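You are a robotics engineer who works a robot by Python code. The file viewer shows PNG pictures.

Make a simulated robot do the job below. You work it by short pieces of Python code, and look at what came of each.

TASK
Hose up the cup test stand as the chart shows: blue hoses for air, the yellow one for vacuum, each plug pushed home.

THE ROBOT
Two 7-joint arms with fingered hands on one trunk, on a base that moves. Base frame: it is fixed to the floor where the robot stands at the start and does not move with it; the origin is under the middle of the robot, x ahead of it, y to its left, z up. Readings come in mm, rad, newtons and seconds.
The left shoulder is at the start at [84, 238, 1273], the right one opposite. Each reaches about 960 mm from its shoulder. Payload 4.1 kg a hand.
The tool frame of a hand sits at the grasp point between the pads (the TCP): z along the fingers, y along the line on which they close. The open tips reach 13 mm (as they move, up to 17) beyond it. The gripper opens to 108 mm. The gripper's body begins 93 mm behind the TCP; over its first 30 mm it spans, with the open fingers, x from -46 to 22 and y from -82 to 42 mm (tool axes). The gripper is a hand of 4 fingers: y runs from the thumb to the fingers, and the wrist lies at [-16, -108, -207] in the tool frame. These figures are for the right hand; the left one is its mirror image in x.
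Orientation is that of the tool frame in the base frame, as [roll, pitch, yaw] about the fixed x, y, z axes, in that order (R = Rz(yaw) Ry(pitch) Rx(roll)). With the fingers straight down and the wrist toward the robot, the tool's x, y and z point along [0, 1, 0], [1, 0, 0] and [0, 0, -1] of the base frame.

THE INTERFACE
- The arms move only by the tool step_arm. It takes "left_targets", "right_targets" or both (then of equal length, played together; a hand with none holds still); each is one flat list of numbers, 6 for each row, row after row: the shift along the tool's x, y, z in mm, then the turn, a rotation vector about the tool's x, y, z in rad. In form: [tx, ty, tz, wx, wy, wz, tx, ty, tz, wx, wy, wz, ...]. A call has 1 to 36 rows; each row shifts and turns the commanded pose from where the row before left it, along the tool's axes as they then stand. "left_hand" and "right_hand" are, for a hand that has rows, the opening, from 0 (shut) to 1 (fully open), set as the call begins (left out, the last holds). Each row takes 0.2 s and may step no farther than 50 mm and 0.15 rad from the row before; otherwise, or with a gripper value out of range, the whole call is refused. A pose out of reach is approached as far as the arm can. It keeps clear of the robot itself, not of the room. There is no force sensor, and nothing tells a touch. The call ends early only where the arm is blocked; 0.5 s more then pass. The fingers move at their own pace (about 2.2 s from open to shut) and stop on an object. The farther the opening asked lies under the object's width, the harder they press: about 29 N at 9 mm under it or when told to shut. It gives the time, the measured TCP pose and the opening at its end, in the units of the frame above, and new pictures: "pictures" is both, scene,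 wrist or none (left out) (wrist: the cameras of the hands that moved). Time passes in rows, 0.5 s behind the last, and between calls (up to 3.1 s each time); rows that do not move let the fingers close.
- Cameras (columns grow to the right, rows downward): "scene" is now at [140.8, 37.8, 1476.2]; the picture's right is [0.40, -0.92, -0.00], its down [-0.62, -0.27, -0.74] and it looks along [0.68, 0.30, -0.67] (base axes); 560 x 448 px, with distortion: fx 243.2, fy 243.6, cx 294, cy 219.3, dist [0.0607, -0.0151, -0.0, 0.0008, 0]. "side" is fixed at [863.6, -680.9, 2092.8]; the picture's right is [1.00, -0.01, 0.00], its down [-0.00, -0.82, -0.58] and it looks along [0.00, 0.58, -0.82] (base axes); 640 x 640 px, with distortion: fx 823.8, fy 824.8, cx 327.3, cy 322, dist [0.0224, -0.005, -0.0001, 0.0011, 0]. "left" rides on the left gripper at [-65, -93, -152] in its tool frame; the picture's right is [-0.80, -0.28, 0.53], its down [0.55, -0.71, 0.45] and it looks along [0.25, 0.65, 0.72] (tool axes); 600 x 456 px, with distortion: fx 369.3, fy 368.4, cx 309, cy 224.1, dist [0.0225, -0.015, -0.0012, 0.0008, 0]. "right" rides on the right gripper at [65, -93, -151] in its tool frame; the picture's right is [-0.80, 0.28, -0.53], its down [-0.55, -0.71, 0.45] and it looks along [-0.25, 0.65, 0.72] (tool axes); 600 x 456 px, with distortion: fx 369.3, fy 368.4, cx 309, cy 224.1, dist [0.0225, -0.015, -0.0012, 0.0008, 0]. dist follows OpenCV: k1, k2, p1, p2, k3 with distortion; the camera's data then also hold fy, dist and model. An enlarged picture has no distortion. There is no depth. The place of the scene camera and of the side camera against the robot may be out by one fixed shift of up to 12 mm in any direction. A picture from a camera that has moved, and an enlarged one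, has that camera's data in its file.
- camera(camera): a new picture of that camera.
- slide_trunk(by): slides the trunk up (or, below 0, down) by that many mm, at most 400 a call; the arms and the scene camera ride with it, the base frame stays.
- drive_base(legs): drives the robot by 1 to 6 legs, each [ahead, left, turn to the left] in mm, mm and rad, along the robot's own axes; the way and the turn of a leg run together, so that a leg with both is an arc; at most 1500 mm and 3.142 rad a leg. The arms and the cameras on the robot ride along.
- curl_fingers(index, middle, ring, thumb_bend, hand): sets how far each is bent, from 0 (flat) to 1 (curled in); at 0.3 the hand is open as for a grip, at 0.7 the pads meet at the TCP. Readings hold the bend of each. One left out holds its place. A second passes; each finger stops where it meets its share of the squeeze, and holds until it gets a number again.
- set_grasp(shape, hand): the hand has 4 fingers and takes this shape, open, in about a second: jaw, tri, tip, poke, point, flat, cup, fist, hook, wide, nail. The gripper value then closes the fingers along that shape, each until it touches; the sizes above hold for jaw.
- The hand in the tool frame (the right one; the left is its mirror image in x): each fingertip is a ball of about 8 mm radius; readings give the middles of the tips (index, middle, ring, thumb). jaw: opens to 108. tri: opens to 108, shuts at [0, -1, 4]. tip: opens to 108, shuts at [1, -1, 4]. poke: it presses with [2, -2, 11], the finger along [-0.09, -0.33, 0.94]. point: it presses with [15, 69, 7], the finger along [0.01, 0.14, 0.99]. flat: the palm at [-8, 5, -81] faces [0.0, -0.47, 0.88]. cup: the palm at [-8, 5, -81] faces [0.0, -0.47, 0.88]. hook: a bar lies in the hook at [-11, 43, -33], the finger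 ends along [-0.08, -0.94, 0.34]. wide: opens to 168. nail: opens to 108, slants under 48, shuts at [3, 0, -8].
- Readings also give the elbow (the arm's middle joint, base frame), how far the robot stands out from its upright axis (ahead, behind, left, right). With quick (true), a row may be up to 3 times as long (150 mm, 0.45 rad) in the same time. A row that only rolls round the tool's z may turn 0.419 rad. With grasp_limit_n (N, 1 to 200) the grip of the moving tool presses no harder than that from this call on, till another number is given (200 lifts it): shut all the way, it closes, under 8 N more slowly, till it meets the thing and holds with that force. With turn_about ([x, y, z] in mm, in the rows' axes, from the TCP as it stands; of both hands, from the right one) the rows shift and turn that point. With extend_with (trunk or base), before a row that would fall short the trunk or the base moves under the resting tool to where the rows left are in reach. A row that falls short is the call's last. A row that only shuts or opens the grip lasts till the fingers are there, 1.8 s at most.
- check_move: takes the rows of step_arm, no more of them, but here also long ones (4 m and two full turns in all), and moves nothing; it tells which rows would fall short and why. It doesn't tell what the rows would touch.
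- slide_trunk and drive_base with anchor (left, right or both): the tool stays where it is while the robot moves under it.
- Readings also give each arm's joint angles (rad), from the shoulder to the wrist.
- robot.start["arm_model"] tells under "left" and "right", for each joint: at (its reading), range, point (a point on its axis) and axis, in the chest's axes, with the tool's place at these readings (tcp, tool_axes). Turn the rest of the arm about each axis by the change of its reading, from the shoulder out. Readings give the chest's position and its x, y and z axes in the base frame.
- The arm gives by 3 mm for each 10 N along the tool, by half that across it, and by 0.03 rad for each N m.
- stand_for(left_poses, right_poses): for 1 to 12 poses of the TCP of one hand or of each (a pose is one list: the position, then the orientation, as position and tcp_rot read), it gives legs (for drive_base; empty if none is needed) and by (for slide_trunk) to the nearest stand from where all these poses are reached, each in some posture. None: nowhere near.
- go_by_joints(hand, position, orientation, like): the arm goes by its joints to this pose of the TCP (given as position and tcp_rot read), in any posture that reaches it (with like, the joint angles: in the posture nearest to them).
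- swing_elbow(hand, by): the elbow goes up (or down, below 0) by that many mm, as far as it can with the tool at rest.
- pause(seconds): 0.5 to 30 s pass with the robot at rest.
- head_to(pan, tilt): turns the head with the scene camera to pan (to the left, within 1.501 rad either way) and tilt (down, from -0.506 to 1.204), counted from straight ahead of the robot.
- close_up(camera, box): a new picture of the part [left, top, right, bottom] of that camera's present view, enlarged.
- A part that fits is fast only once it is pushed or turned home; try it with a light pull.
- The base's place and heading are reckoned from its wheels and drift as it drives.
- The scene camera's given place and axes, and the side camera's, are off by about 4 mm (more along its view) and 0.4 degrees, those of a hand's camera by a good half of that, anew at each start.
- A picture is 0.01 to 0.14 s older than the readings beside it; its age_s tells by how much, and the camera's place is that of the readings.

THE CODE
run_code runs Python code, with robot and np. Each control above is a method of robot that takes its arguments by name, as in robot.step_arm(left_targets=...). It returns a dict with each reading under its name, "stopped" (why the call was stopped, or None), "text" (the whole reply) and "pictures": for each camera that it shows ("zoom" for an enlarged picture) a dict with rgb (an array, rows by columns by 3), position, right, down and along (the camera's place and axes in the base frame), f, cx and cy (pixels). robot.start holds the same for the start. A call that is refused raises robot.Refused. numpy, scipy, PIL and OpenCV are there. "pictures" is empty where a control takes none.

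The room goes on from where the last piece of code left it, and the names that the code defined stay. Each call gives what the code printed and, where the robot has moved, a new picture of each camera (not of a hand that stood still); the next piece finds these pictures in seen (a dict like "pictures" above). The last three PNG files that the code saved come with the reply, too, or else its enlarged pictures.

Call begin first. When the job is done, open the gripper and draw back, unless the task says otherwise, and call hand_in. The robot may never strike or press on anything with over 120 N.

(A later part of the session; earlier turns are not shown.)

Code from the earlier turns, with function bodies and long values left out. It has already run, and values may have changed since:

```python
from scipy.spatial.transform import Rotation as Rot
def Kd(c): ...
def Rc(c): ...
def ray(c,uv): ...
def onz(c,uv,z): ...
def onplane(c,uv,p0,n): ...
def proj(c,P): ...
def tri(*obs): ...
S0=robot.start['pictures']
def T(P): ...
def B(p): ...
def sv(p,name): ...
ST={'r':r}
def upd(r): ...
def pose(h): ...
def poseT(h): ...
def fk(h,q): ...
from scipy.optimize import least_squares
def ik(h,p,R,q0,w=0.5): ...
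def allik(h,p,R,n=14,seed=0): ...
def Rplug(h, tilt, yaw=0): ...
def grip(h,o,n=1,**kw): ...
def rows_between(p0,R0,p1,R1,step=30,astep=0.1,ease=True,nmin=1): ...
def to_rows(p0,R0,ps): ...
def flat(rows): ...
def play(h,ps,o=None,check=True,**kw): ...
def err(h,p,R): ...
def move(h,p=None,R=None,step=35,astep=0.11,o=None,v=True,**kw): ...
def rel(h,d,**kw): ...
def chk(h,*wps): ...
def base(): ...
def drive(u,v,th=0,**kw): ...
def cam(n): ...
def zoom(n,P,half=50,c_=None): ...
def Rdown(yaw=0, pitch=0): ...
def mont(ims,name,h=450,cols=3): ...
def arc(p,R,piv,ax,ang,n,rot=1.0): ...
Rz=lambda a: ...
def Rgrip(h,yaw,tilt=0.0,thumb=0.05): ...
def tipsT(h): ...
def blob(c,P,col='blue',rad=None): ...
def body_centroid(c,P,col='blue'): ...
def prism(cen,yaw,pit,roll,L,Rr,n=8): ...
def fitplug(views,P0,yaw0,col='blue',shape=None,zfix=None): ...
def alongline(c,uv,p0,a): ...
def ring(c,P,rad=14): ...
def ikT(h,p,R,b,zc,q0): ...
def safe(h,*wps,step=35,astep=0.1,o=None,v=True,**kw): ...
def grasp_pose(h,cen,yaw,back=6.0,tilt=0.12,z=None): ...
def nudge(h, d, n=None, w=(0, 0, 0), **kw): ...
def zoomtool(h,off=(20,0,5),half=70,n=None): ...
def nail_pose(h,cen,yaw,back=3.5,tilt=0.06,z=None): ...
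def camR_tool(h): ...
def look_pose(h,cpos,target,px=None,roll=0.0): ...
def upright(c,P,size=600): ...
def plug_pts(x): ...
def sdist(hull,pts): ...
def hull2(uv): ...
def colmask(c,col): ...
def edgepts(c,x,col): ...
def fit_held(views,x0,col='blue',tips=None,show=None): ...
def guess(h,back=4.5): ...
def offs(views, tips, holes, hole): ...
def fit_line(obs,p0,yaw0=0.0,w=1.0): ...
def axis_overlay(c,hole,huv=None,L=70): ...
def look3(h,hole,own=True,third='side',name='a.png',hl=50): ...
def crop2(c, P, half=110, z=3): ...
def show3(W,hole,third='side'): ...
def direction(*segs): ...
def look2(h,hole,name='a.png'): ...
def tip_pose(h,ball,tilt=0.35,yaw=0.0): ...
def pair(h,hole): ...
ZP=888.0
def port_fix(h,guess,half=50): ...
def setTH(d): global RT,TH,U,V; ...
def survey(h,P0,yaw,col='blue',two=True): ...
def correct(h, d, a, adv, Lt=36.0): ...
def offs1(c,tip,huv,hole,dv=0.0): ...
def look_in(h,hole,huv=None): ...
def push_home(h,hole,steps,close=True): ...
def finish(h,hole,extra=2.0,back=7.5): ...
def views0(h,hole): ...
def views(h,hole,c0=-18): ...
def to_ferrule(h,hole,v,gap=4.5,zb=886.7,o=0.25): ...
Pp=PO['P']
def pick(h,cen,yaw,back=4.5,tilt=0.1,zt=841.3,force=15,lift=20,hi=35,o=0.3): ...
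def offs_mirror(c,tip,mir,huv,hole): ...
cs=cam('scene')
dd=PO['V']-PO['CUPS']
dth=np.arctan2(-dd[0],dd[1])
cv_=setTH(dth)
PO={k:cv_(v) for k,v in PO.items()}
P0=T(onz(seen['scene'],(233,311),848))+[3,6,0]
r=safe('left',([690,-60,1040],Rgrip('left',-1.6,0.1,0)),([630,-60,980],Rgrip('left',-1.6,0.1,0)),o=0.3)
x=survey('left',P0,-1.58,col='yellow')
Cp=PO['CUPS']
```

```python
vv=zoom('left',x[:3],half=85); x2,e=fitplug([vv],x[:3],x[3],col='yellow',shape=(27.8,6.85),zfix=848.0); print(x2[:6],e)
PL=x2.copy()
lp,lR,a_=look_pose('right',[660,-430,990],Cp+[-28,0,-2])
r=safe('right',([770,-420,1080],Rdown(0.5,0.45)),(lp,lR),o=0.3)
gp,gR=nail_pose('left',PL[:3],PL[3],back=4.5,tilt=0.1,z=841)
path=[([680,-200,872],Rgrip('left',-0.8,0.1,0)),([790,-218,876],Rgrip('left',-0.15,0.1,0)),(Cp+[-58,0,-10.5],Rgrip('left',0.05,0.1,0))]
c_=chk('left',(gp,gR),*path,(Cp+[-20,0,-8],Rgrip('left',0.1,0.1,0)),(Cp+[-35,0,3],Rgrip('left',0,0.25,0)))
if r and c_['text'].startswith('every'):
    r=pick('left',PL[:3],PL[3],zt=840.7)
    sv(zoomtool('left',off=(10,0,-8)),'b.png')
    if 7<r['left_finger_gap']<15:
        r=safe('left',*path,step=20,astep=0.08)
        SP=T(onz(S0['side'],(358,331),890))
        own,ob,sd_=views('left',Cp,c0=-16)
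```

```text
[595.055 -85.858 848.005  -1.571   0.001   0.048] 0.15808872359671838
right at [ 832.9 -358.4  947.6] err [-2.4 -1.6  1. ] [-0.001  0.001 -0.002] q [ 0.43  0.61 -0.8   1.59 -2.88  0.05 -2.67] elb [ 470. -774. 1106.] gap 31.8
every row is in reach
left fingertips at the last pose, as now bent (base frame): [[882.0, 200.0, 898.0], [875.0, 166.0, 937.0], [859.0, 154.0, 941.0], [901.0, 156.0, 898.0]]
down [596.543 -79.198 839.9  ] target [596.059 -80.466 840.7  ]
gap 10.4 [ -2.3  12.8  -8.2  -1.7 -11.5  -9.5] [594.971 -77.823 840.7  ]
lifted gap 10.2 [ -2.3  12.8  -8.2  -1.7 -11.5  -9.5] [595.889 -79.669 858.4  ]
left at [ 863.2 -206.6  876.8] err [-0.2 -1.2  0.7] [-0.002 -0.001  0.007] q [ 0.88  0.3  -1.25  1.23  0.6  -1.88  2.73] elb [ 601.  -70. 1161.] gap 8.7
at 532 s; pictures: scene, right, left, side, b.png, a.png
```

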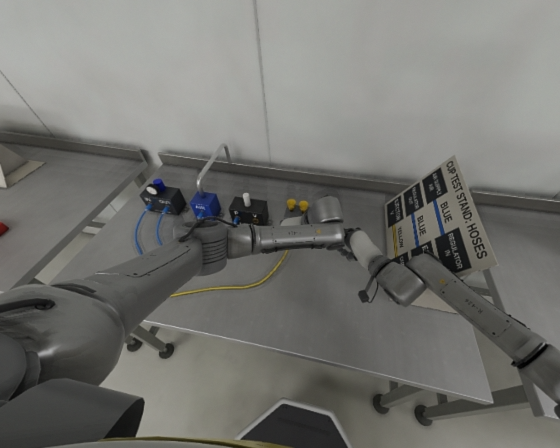

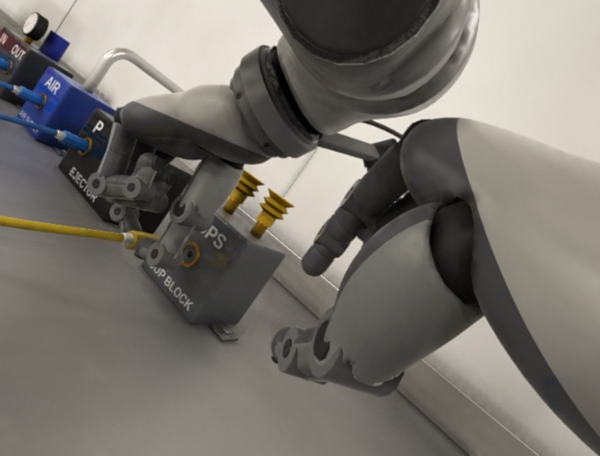

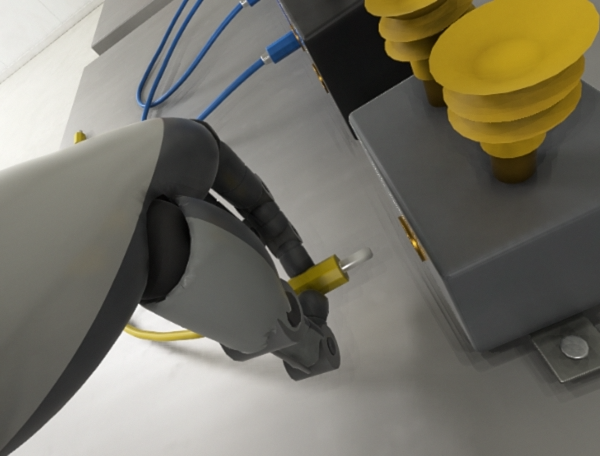

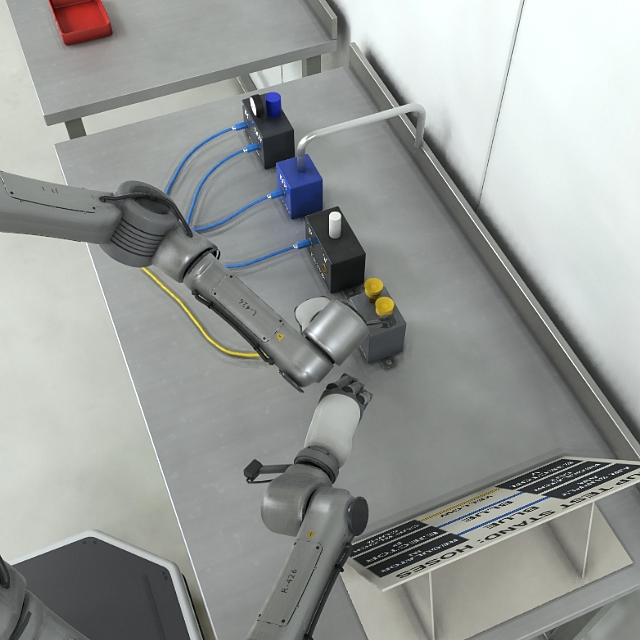

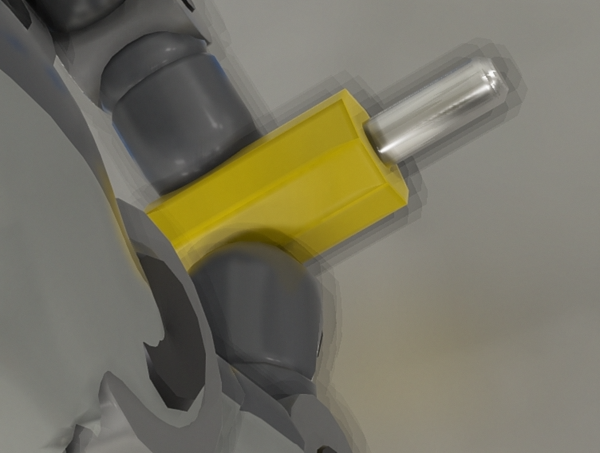

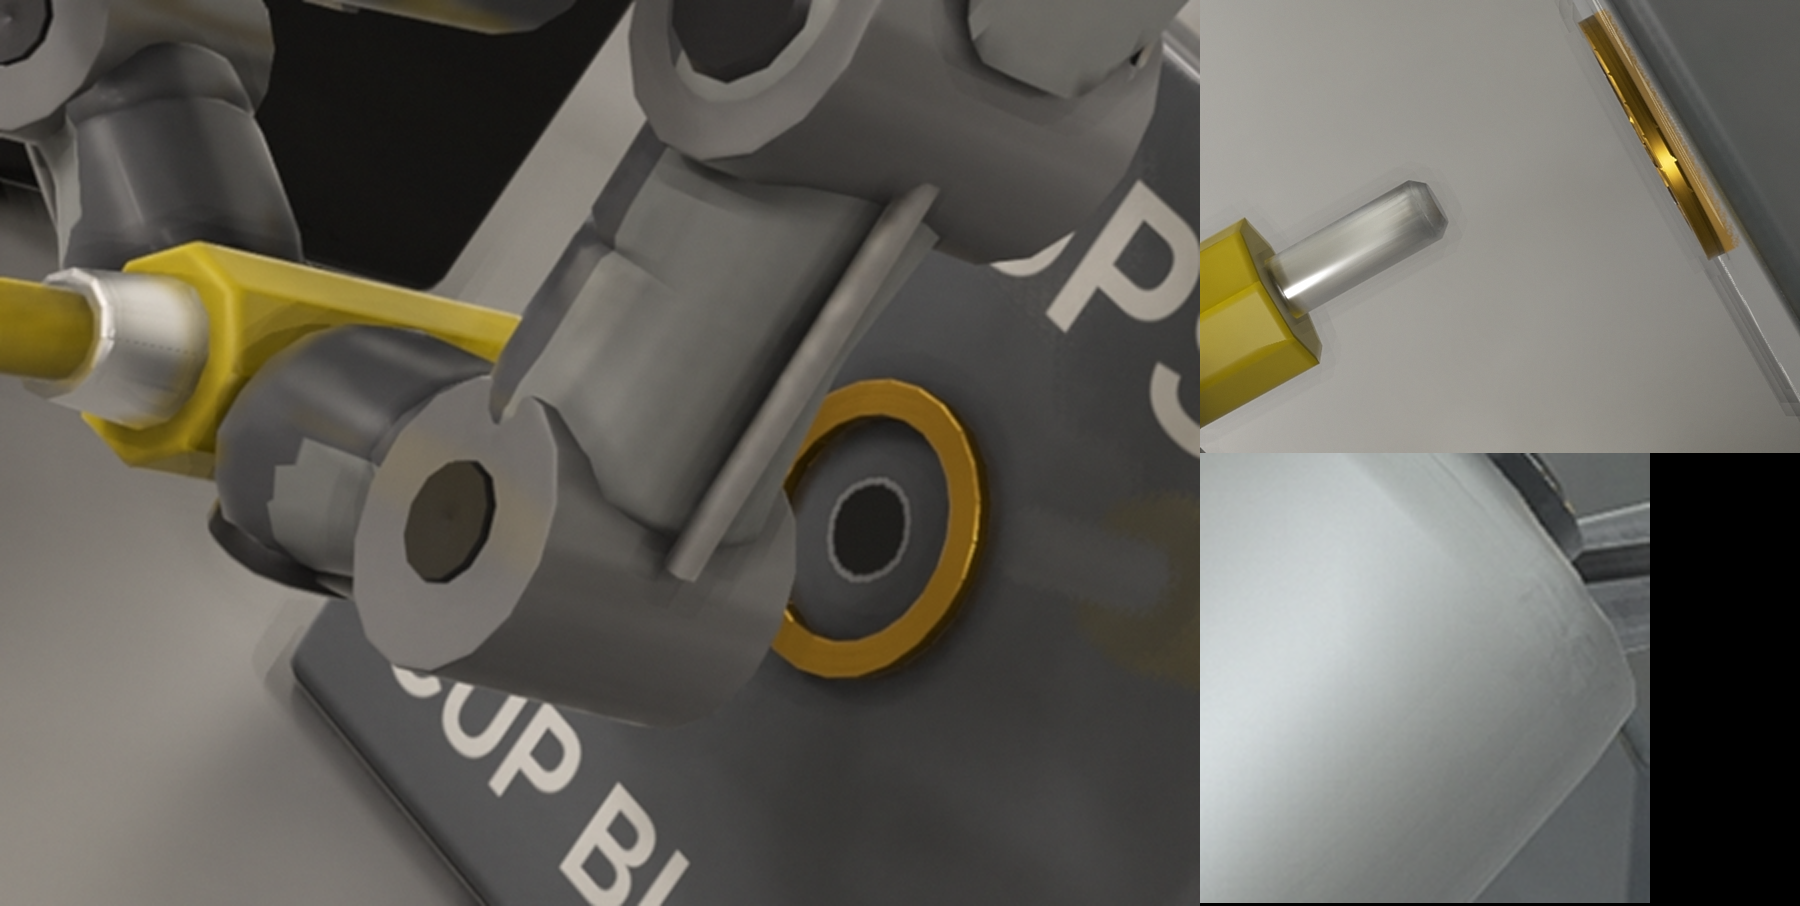

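```python
own2=zoomtool('left',off=(14,0,-8),half=62); sv(own2,'a.png')
def fit_rel(pts,edges,holes,hole,z0=None):
    # pts: (cam,s,uv); edges: (cam,uv_rear,uv_front); holes: list of (cam,uv)
    def shift(c_):
        for k_,uv in holes:
            if np.allclose(k_['position'],c_['position']): return (np.array(uv,float)-proj(k_,B(hole))[0])/k_['f']*c_['f']
    def res(z):
        a=np.array([np.cos(z[3])*np.cos(z[4]),np.sin(z[3])*np.cos(z[4]),np.sin(z[4])]); out=[]
        for c_,s_,uv in pts:
            P=hole+z[:3]-a*s_; sc=np.linalg.norm(B(P)-c_['position'])/c_['f']
            out+=list((proj(c_,B(P))[0]+shift(c_)-uv)*sc)
        for c_,p_,q_ in edges:
            n=np.cross(T(ray(c_,p_)[1]),T(ray(c_,q_)[1])); n/=np.linalg.norm(n)
            L=np.linalg.norm(np.array(p_,float)-q_)*np.linalg.norm(B(hole)-c_['position'])/c_['f']
            out.append(n@a*L)
        return np.array(out)
    s=least_squares(res,[-20,0,0,0,0]); z=s.x
    cov=np.linalg.inv(s.jac.T@s.jac)*0.2**2
    print('tip-hole',z[:3].round(2),'yaw %.3f pitch %.3f'%(z[3],z[4]),'sd',np.sqrt(np.diag(cov)).round(3),'res',s.fun.round(2))
    return z[:3],np.array([np.cos(z[3])*np.cos(z[4]),np.sin(z[3])*np.cos(z[4]),np.sin(z[4])])
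d,a=fit_rel([(own,0,(236,207)),(own,16.1,(85,289)),(ob,51.8,(62,328))],[(ob,(200,243),(521,317)),(own,(0,428),(119,363))],[(own,(459.5,135.5)),(ob,(868,529))],Cp)
```

```text
tip-hole [-19.01   3.4    0.54] yaw 0.028 pitch 0.021 sd [0.158 0.494 0.655 0.013 0.013] res [ 0.39 -0.28 -0.38  0.26 -0.04  0.02  0.04  0.04]
at 532 s; pictures: a.png
```

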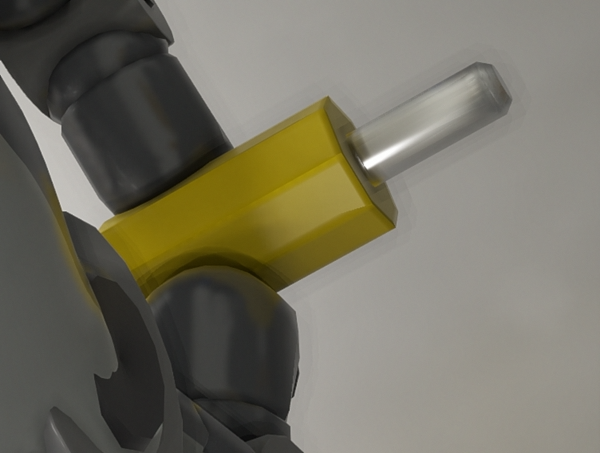

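```python
d,a=fit_rel([(own,0,(236,207)),(ob,51.8,(62,328))],[(ob,(200,243),(521,317)),(own2,(101,226),(330,96)),(own2,(277,293),(397,227))],[(own,(459.5,135.5)),(ob,(868,529))],Cp)
offs_=offs1(ob,(1005,540),(868,529),Cp,dv=d[1])
print(correct('left',d,a,-d[0]-13))
own,ob,sd_=views('left',Cp,c0=-12); own2=zoomtool('left',off=(14,0,-8),half=62); sv(own2,'b.png')
```

```text
tip-hole [-19.44   3.16   0.77] yaw 0.034 pitch 0.020 sd [0.195 0.484 0.648 0.012 0.013] res [ 0.01  0.01 -0.   -0.01  0.   -0.03  0.02]
tip-hole u,z [18.02  0.45] (v taken as 3.2)
corr [ 6.44 -1.98 -0.07] [ 0.     0.02  -0.034]
[ 869.81  -208.548  877.1  ]
at 533 s; pictures: scene, left, side, a.png, b.png
```

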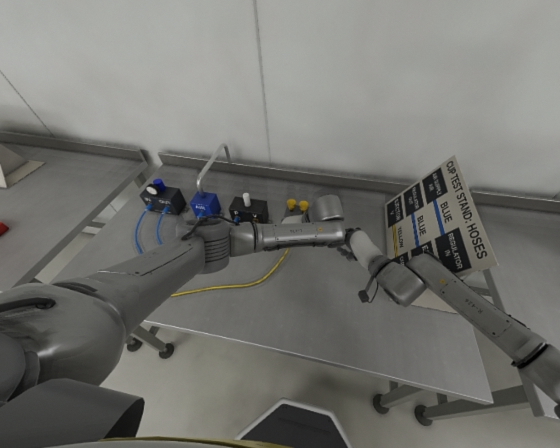

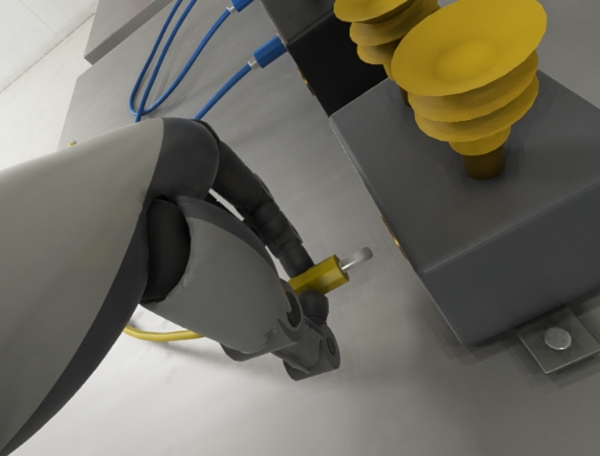

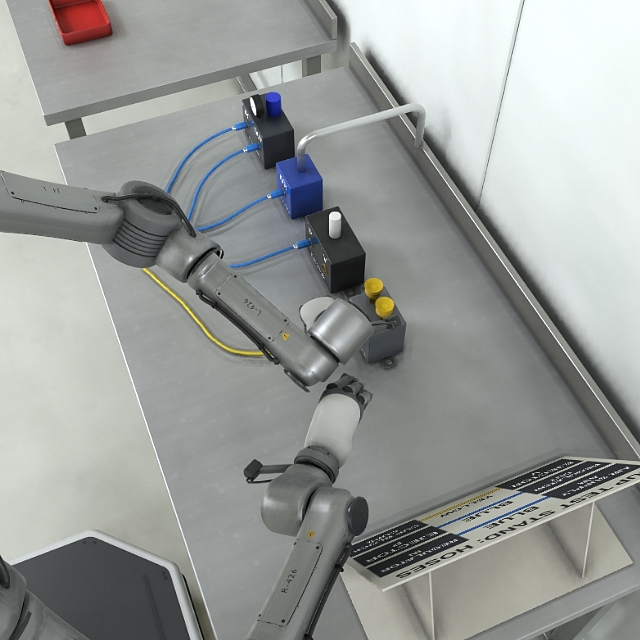

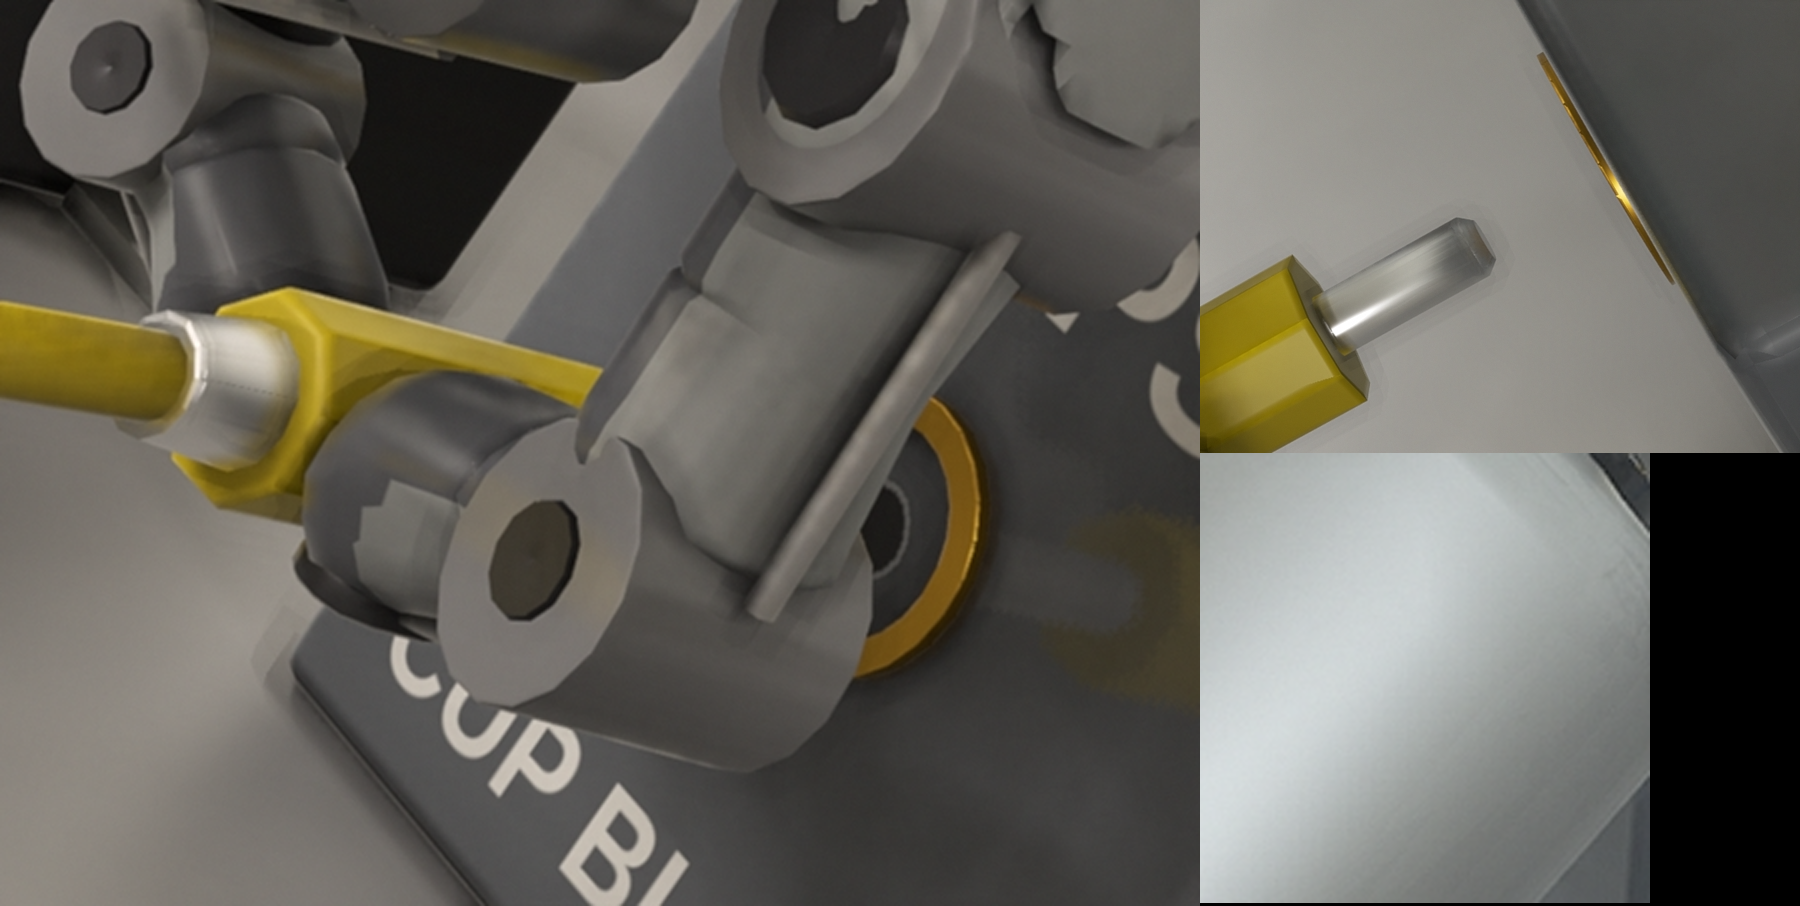

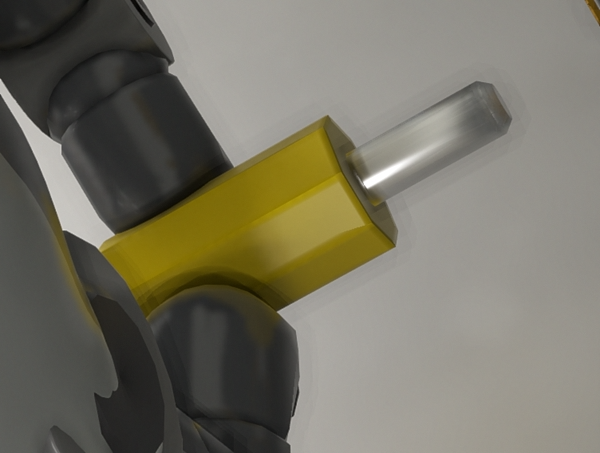

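```python
d,a=fit_rel([(own,0,(285,242)),(ob,51.8,(155,373))],[(ob,(295,287),(602,369)),(own2,(100,246),(329,115)),(own2,(280,312),(396,246))],[(own,(419.5,166.5)),(ob,(868,529))],Cp)
HUV=(np.array((868,529))-proj(ob,B(Cp))[0])/ob['f']
print(nudge('left',[-d[0]-3.5,-d[1],-d[2]],n=4))
print(nudge('left',[8.5,0,0],n=5))
own,ob=look_in('left',Cp,HUV); print(ST['r']['left_finger_gap'])
```

```text
tip-hole [-13.37   0.69  -1.39] yaw 0.026 pitch -0.012 sd [0.197 0.49  0.651 0.011 0.012] res [ 0.08  0.05 -0.04 -0.08  0.   -0.2   0.06]
[ 877.895 -212.994  878.1  ]
[ 887.594 -211.474  877.   ]
7.9
at 536 s; pictures: scene, left, side, a.png
```

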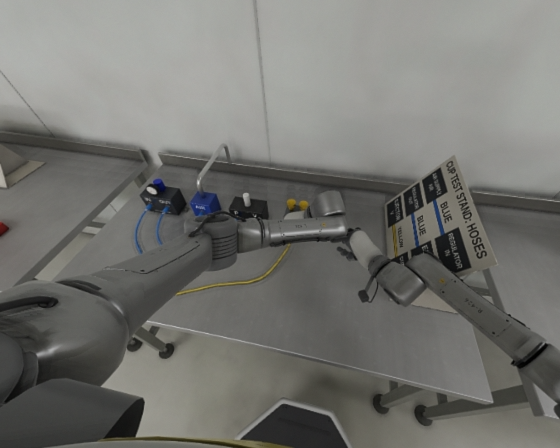

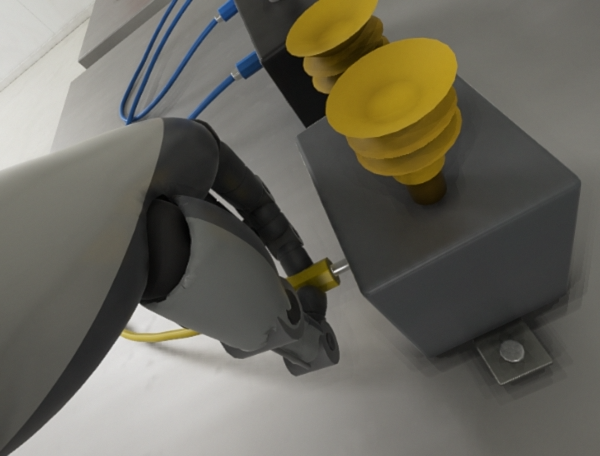

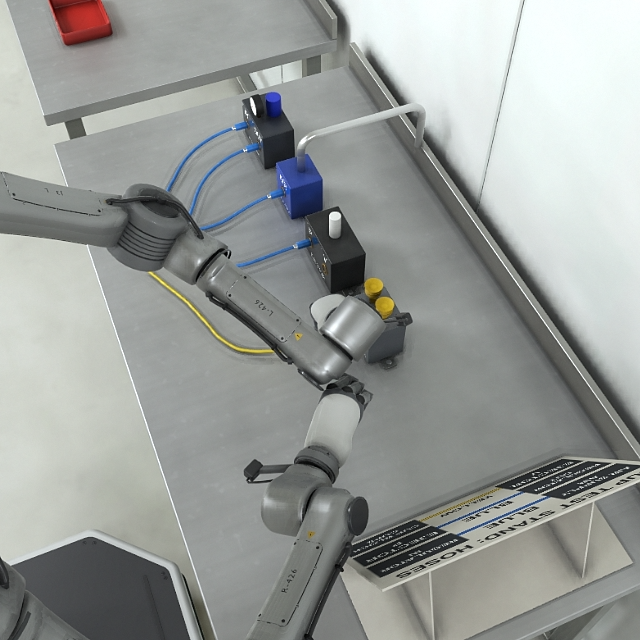

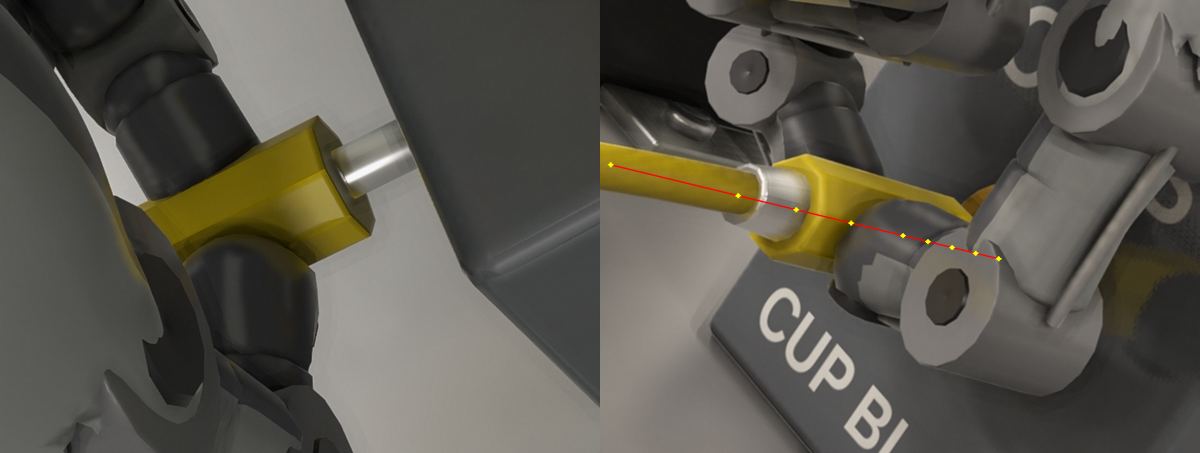

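```python
print(nudge('left',[-21,0,0],n=5),ST['r']['left_finger_gap'],np.array(ST['r']['left_fingertips'])[[0,3]].ravel())
own,ob,sd_=views('left',Cp,c0=-16); own2=zoomtool('left',off=(14,0,-8),half=62); sv(own2,'b.png')
print(ST['r']['left_joint angles'])
```

```text
[ 866.772 -211.121  877.5  ] 7.6 [ -2.3  10.8  -9.1  -1.4 -10.6  -9.1]
[0.895, 0.288, -1.258, 1.213, 0.623, -1.864, 2.695]
at 542 s; pictures: scene, left, side, a.png, b.png
```

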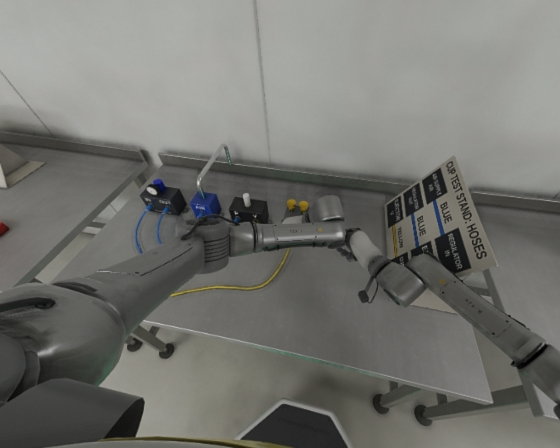

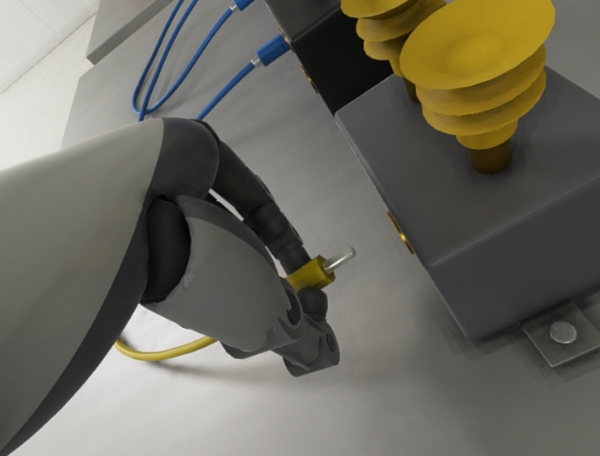

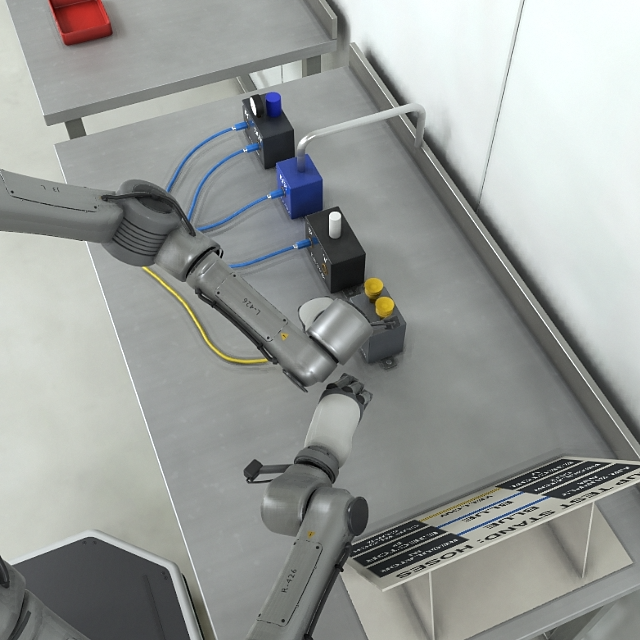

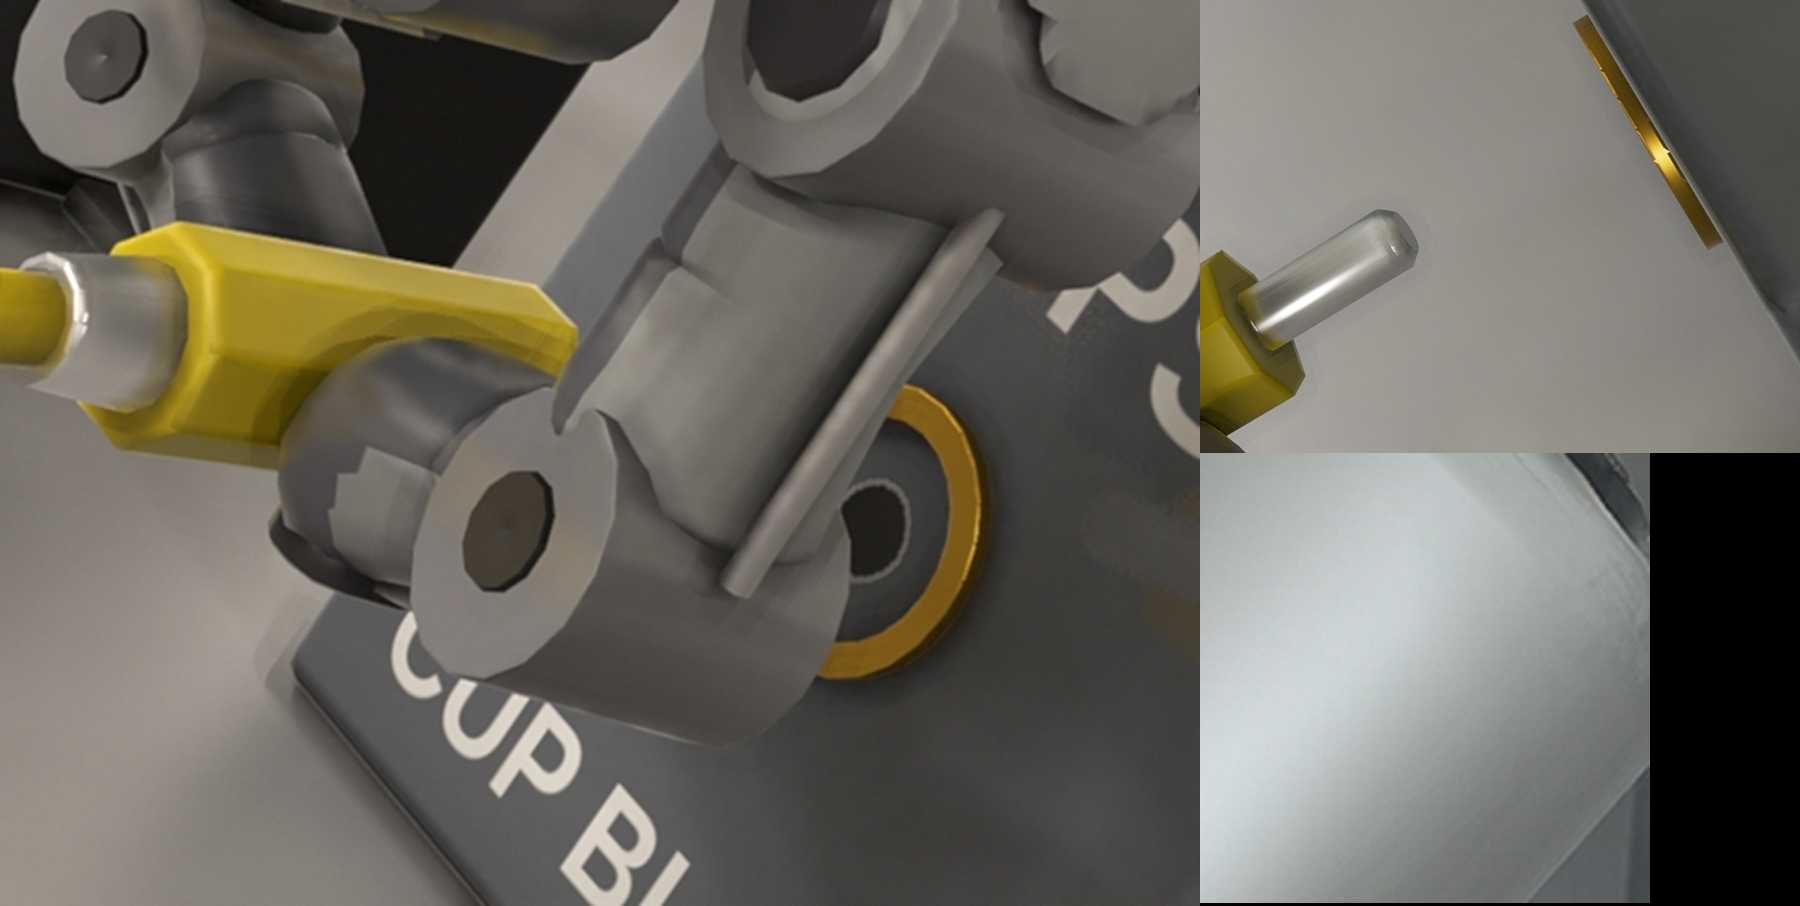

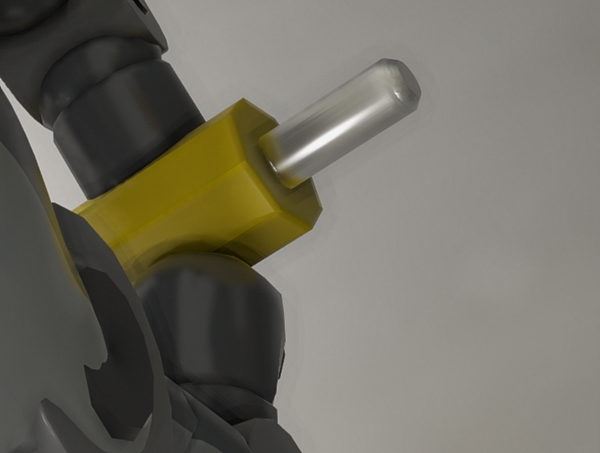

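```python
r=safe('left',([825,-208,862],Rgrip('left',-0.05,0.1,0)),([820,-208,843],Rgrip('left',-0.05,0.1,0)),step=9,astep=0.05)
r=grip('left',0.3,grasp_limit_n=8)
print(nudge('left',[-25,0,55],n=7))
v1=zoom('left',[822,-208,848],half=85); v2=zoom('right',[822,-208,848],half=55)
mont([v1,v2],'a.png')
x,e=fitplug([v1,v2],[822,-208,848],-0.2,col='yellow',shape=(27.8,6.85)); print(x[:6],e)
x2,e=fitplug([v1],[822,-208,848],-0.2,col='yellow',shape=(27.8,6.85),zfix=848.0); print(x2[:6],e)
```

```text
left at [ 819.5 -207.   845.4] err [ 0.5 -1.  -2.4] [-0.005 -0.003  0.004] q [ 0.8   0.34 -1.32  1.36  0.54 -1.86  2.75] elb [ 578.  -48. 1140.] gap 7.1
[ 795.201 -208.339  899.1  ]
[ 823.927 -211.114  848.313   -0.335    0.068   -0.14 ] 0.8318708884094045
[ 824.58  -209.84   847.984   -0.283    0.      -0.075] 0.2400492813754833
at 551 s; pictures: scene, left, side, a.png
```

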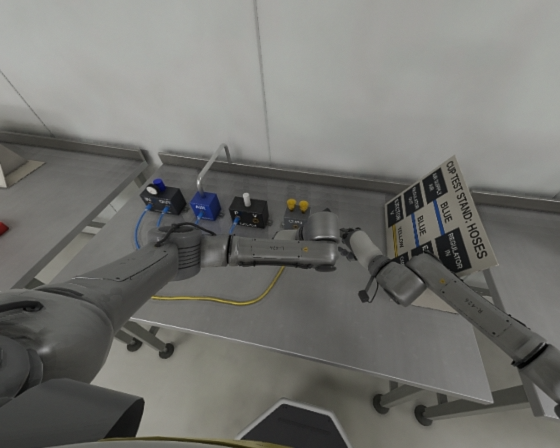

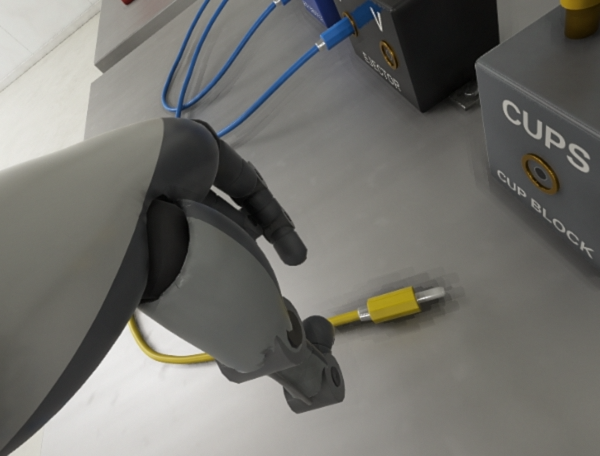

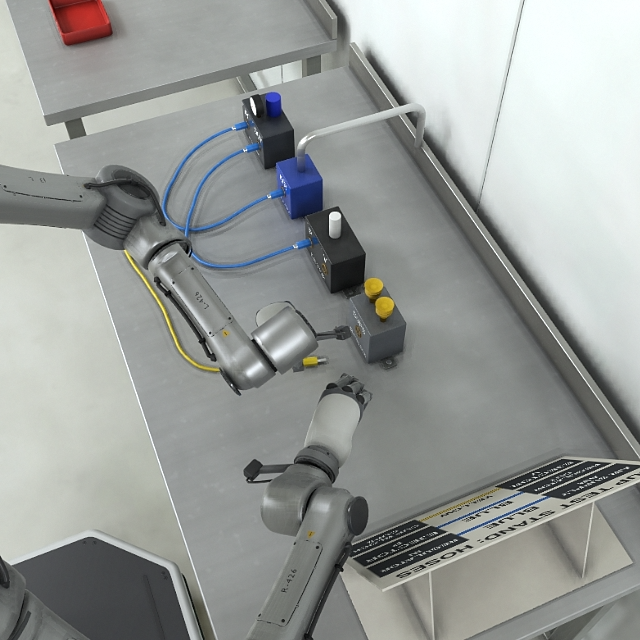

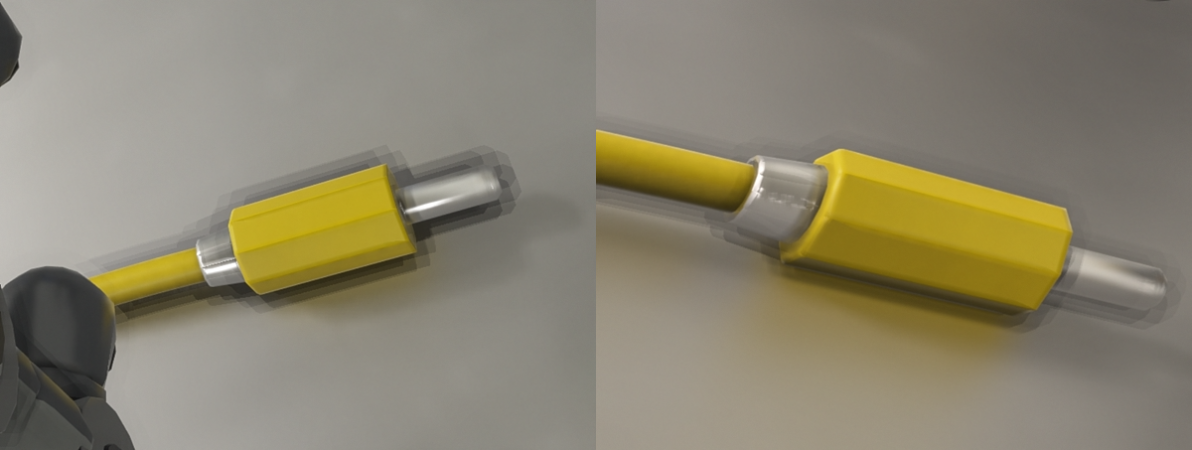

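```python
PL=x2.copy()
Rr=Rot.from_rotvec([-0.5,0,0]).as_matrix()@Rgrip('left',0.03,0.1,0)
pin_=Cp+[-57,0,-1.5]; tcp_=pin_-Rr@[-2,0.5,-8]
gp,gR=nail_pose('left',PL[:3],PL[3],back=4.5,tilt=0.1,z=841)
c_=chk('left',(gp,gR),(gp+[0,0,25],gR),(tcp_,Rr),(tcp_+[35,0,0],Rr))
if c_['text'].startswith('every'):
    r=pick('left',PL[:3],PL[3],zt=840.7,lift=25)
    if 7<r['left_finger_gap']<15:
        r=safe('left',(tcp_,Rr),step=12,astep=0.06)
        own,ob,sd_=views('left',Cp,c0=-16); own2=zoomtool('left',off=(14,0,-8),half=62); sv(own2,'b.png')
```

```text
every row is in reach
left fingertips at the last pose, as now bent (base frame): [[895.0, 200.0, 876.0], [883.0, 191.0, 925.0], [867.0, 184.0, 933.0], [912.0, 163.0, 899.0]]
down [ 819.897 -208.146  840.2  ] target [ 819.681 -207.375  840.7  ]
gap 10.9 [ -3.1  13.4  -8.8  -2.6 -12.8  -9.6] [ 819.409 -205.837  840.1  ]
lifted gap 10.9 [ -3.   13.2  -9.1  -2.4 -11.1  -8.9] [ 818.284 -206.863  863.7  ]
left at [ 864.4 -212.1  880.9] err [-1.6 -0.1 -1.3] [ 0.002  0.004 -0.002] q [ 0.77  0.51 -1.07  1.49  0.79 -1.55  2.67] elb [ 575.   18. 1161.] gap 10.9
at 561 s; pictures: scene, left, side, a.png, b.png
```

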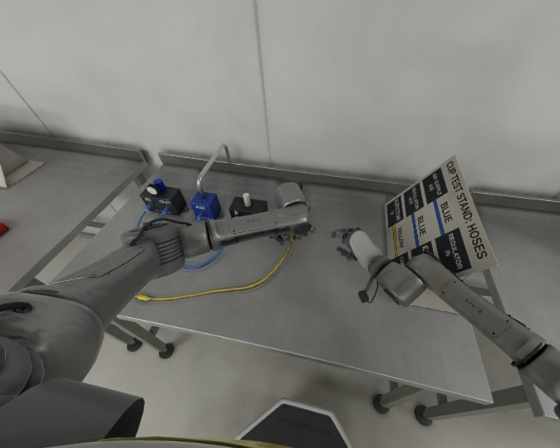

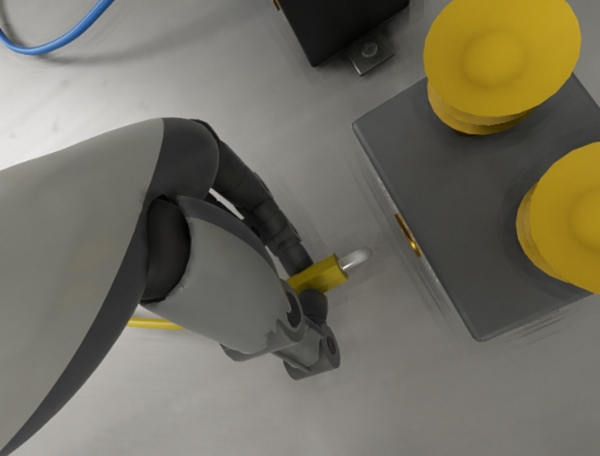

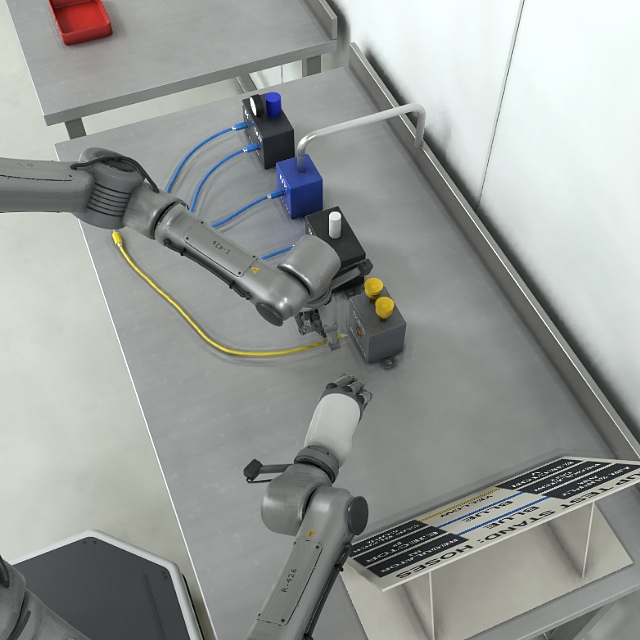

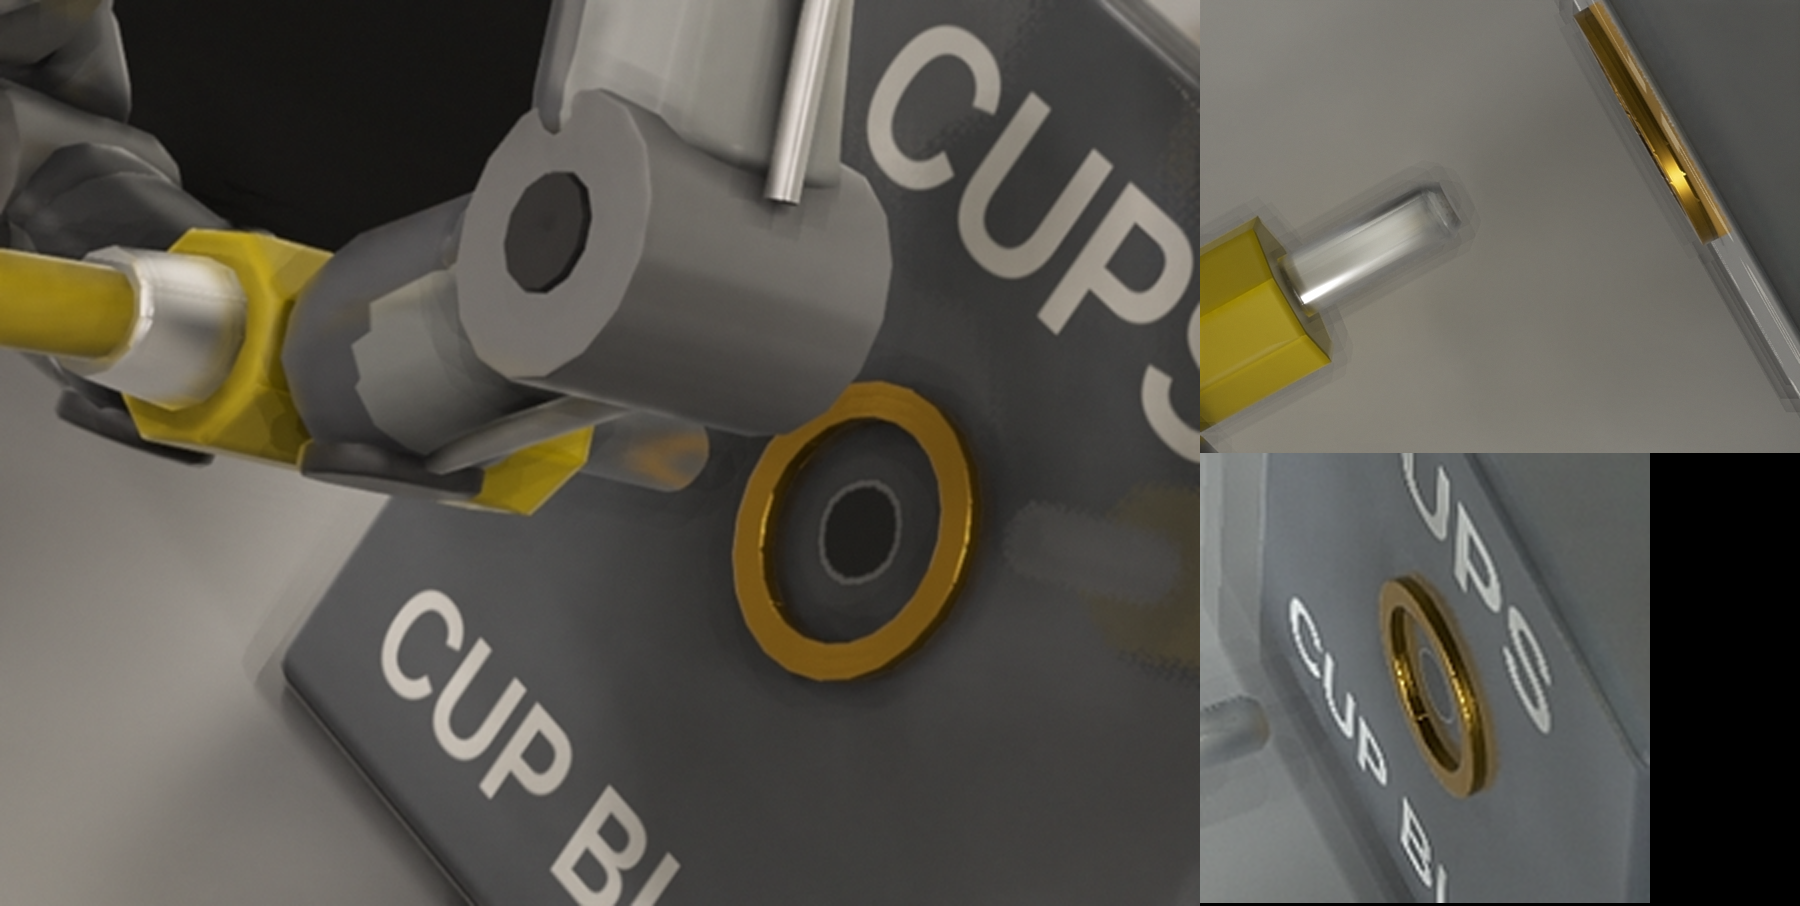

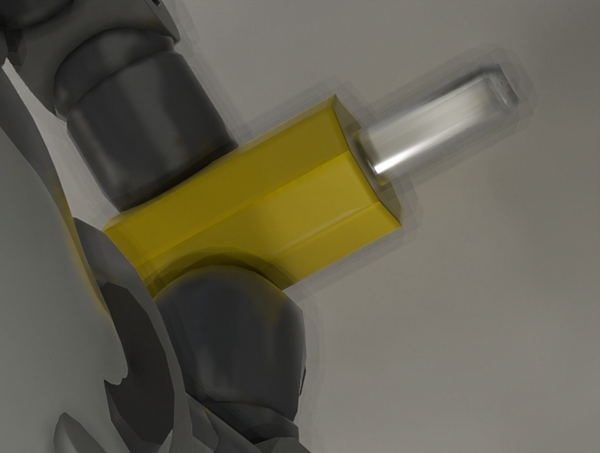

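```python
d,a=fit_rel([(own,0,(252,206)),(ob,51.8,(105,310)),(ob,0,(683,452)),(sd_,0,(64,273))],[(ob,(143,438),(528,513)),(own2,(103,228),(335,95)),(own2,(283,289),(401,226))],[(own,(453.5,121.5)),(ob,(860,531)),(sd_,(237,232))],Cp)
print(correct('left',d,a,-d[0]-6))
own,ob,sd_=views('left',Cp,c0=-16)
```

```text
tip-hole [-18.67   1.53   2.07] yaw 0.036 pitch -0.009 sd [0.134 0.146 0.177 0.004 0.004] res [-0.25  0.01 -0.19  0.11  0.28  0.09  0.1  -0.16  0.42 -0.16 -0.28]
corr [12.67 -0.28 -2.37] [ 0.    -0.009 -0.036]
[ 876.761 -212.589  877.6  ]
at 562 s; pictures: scene, left, side, a.png
```

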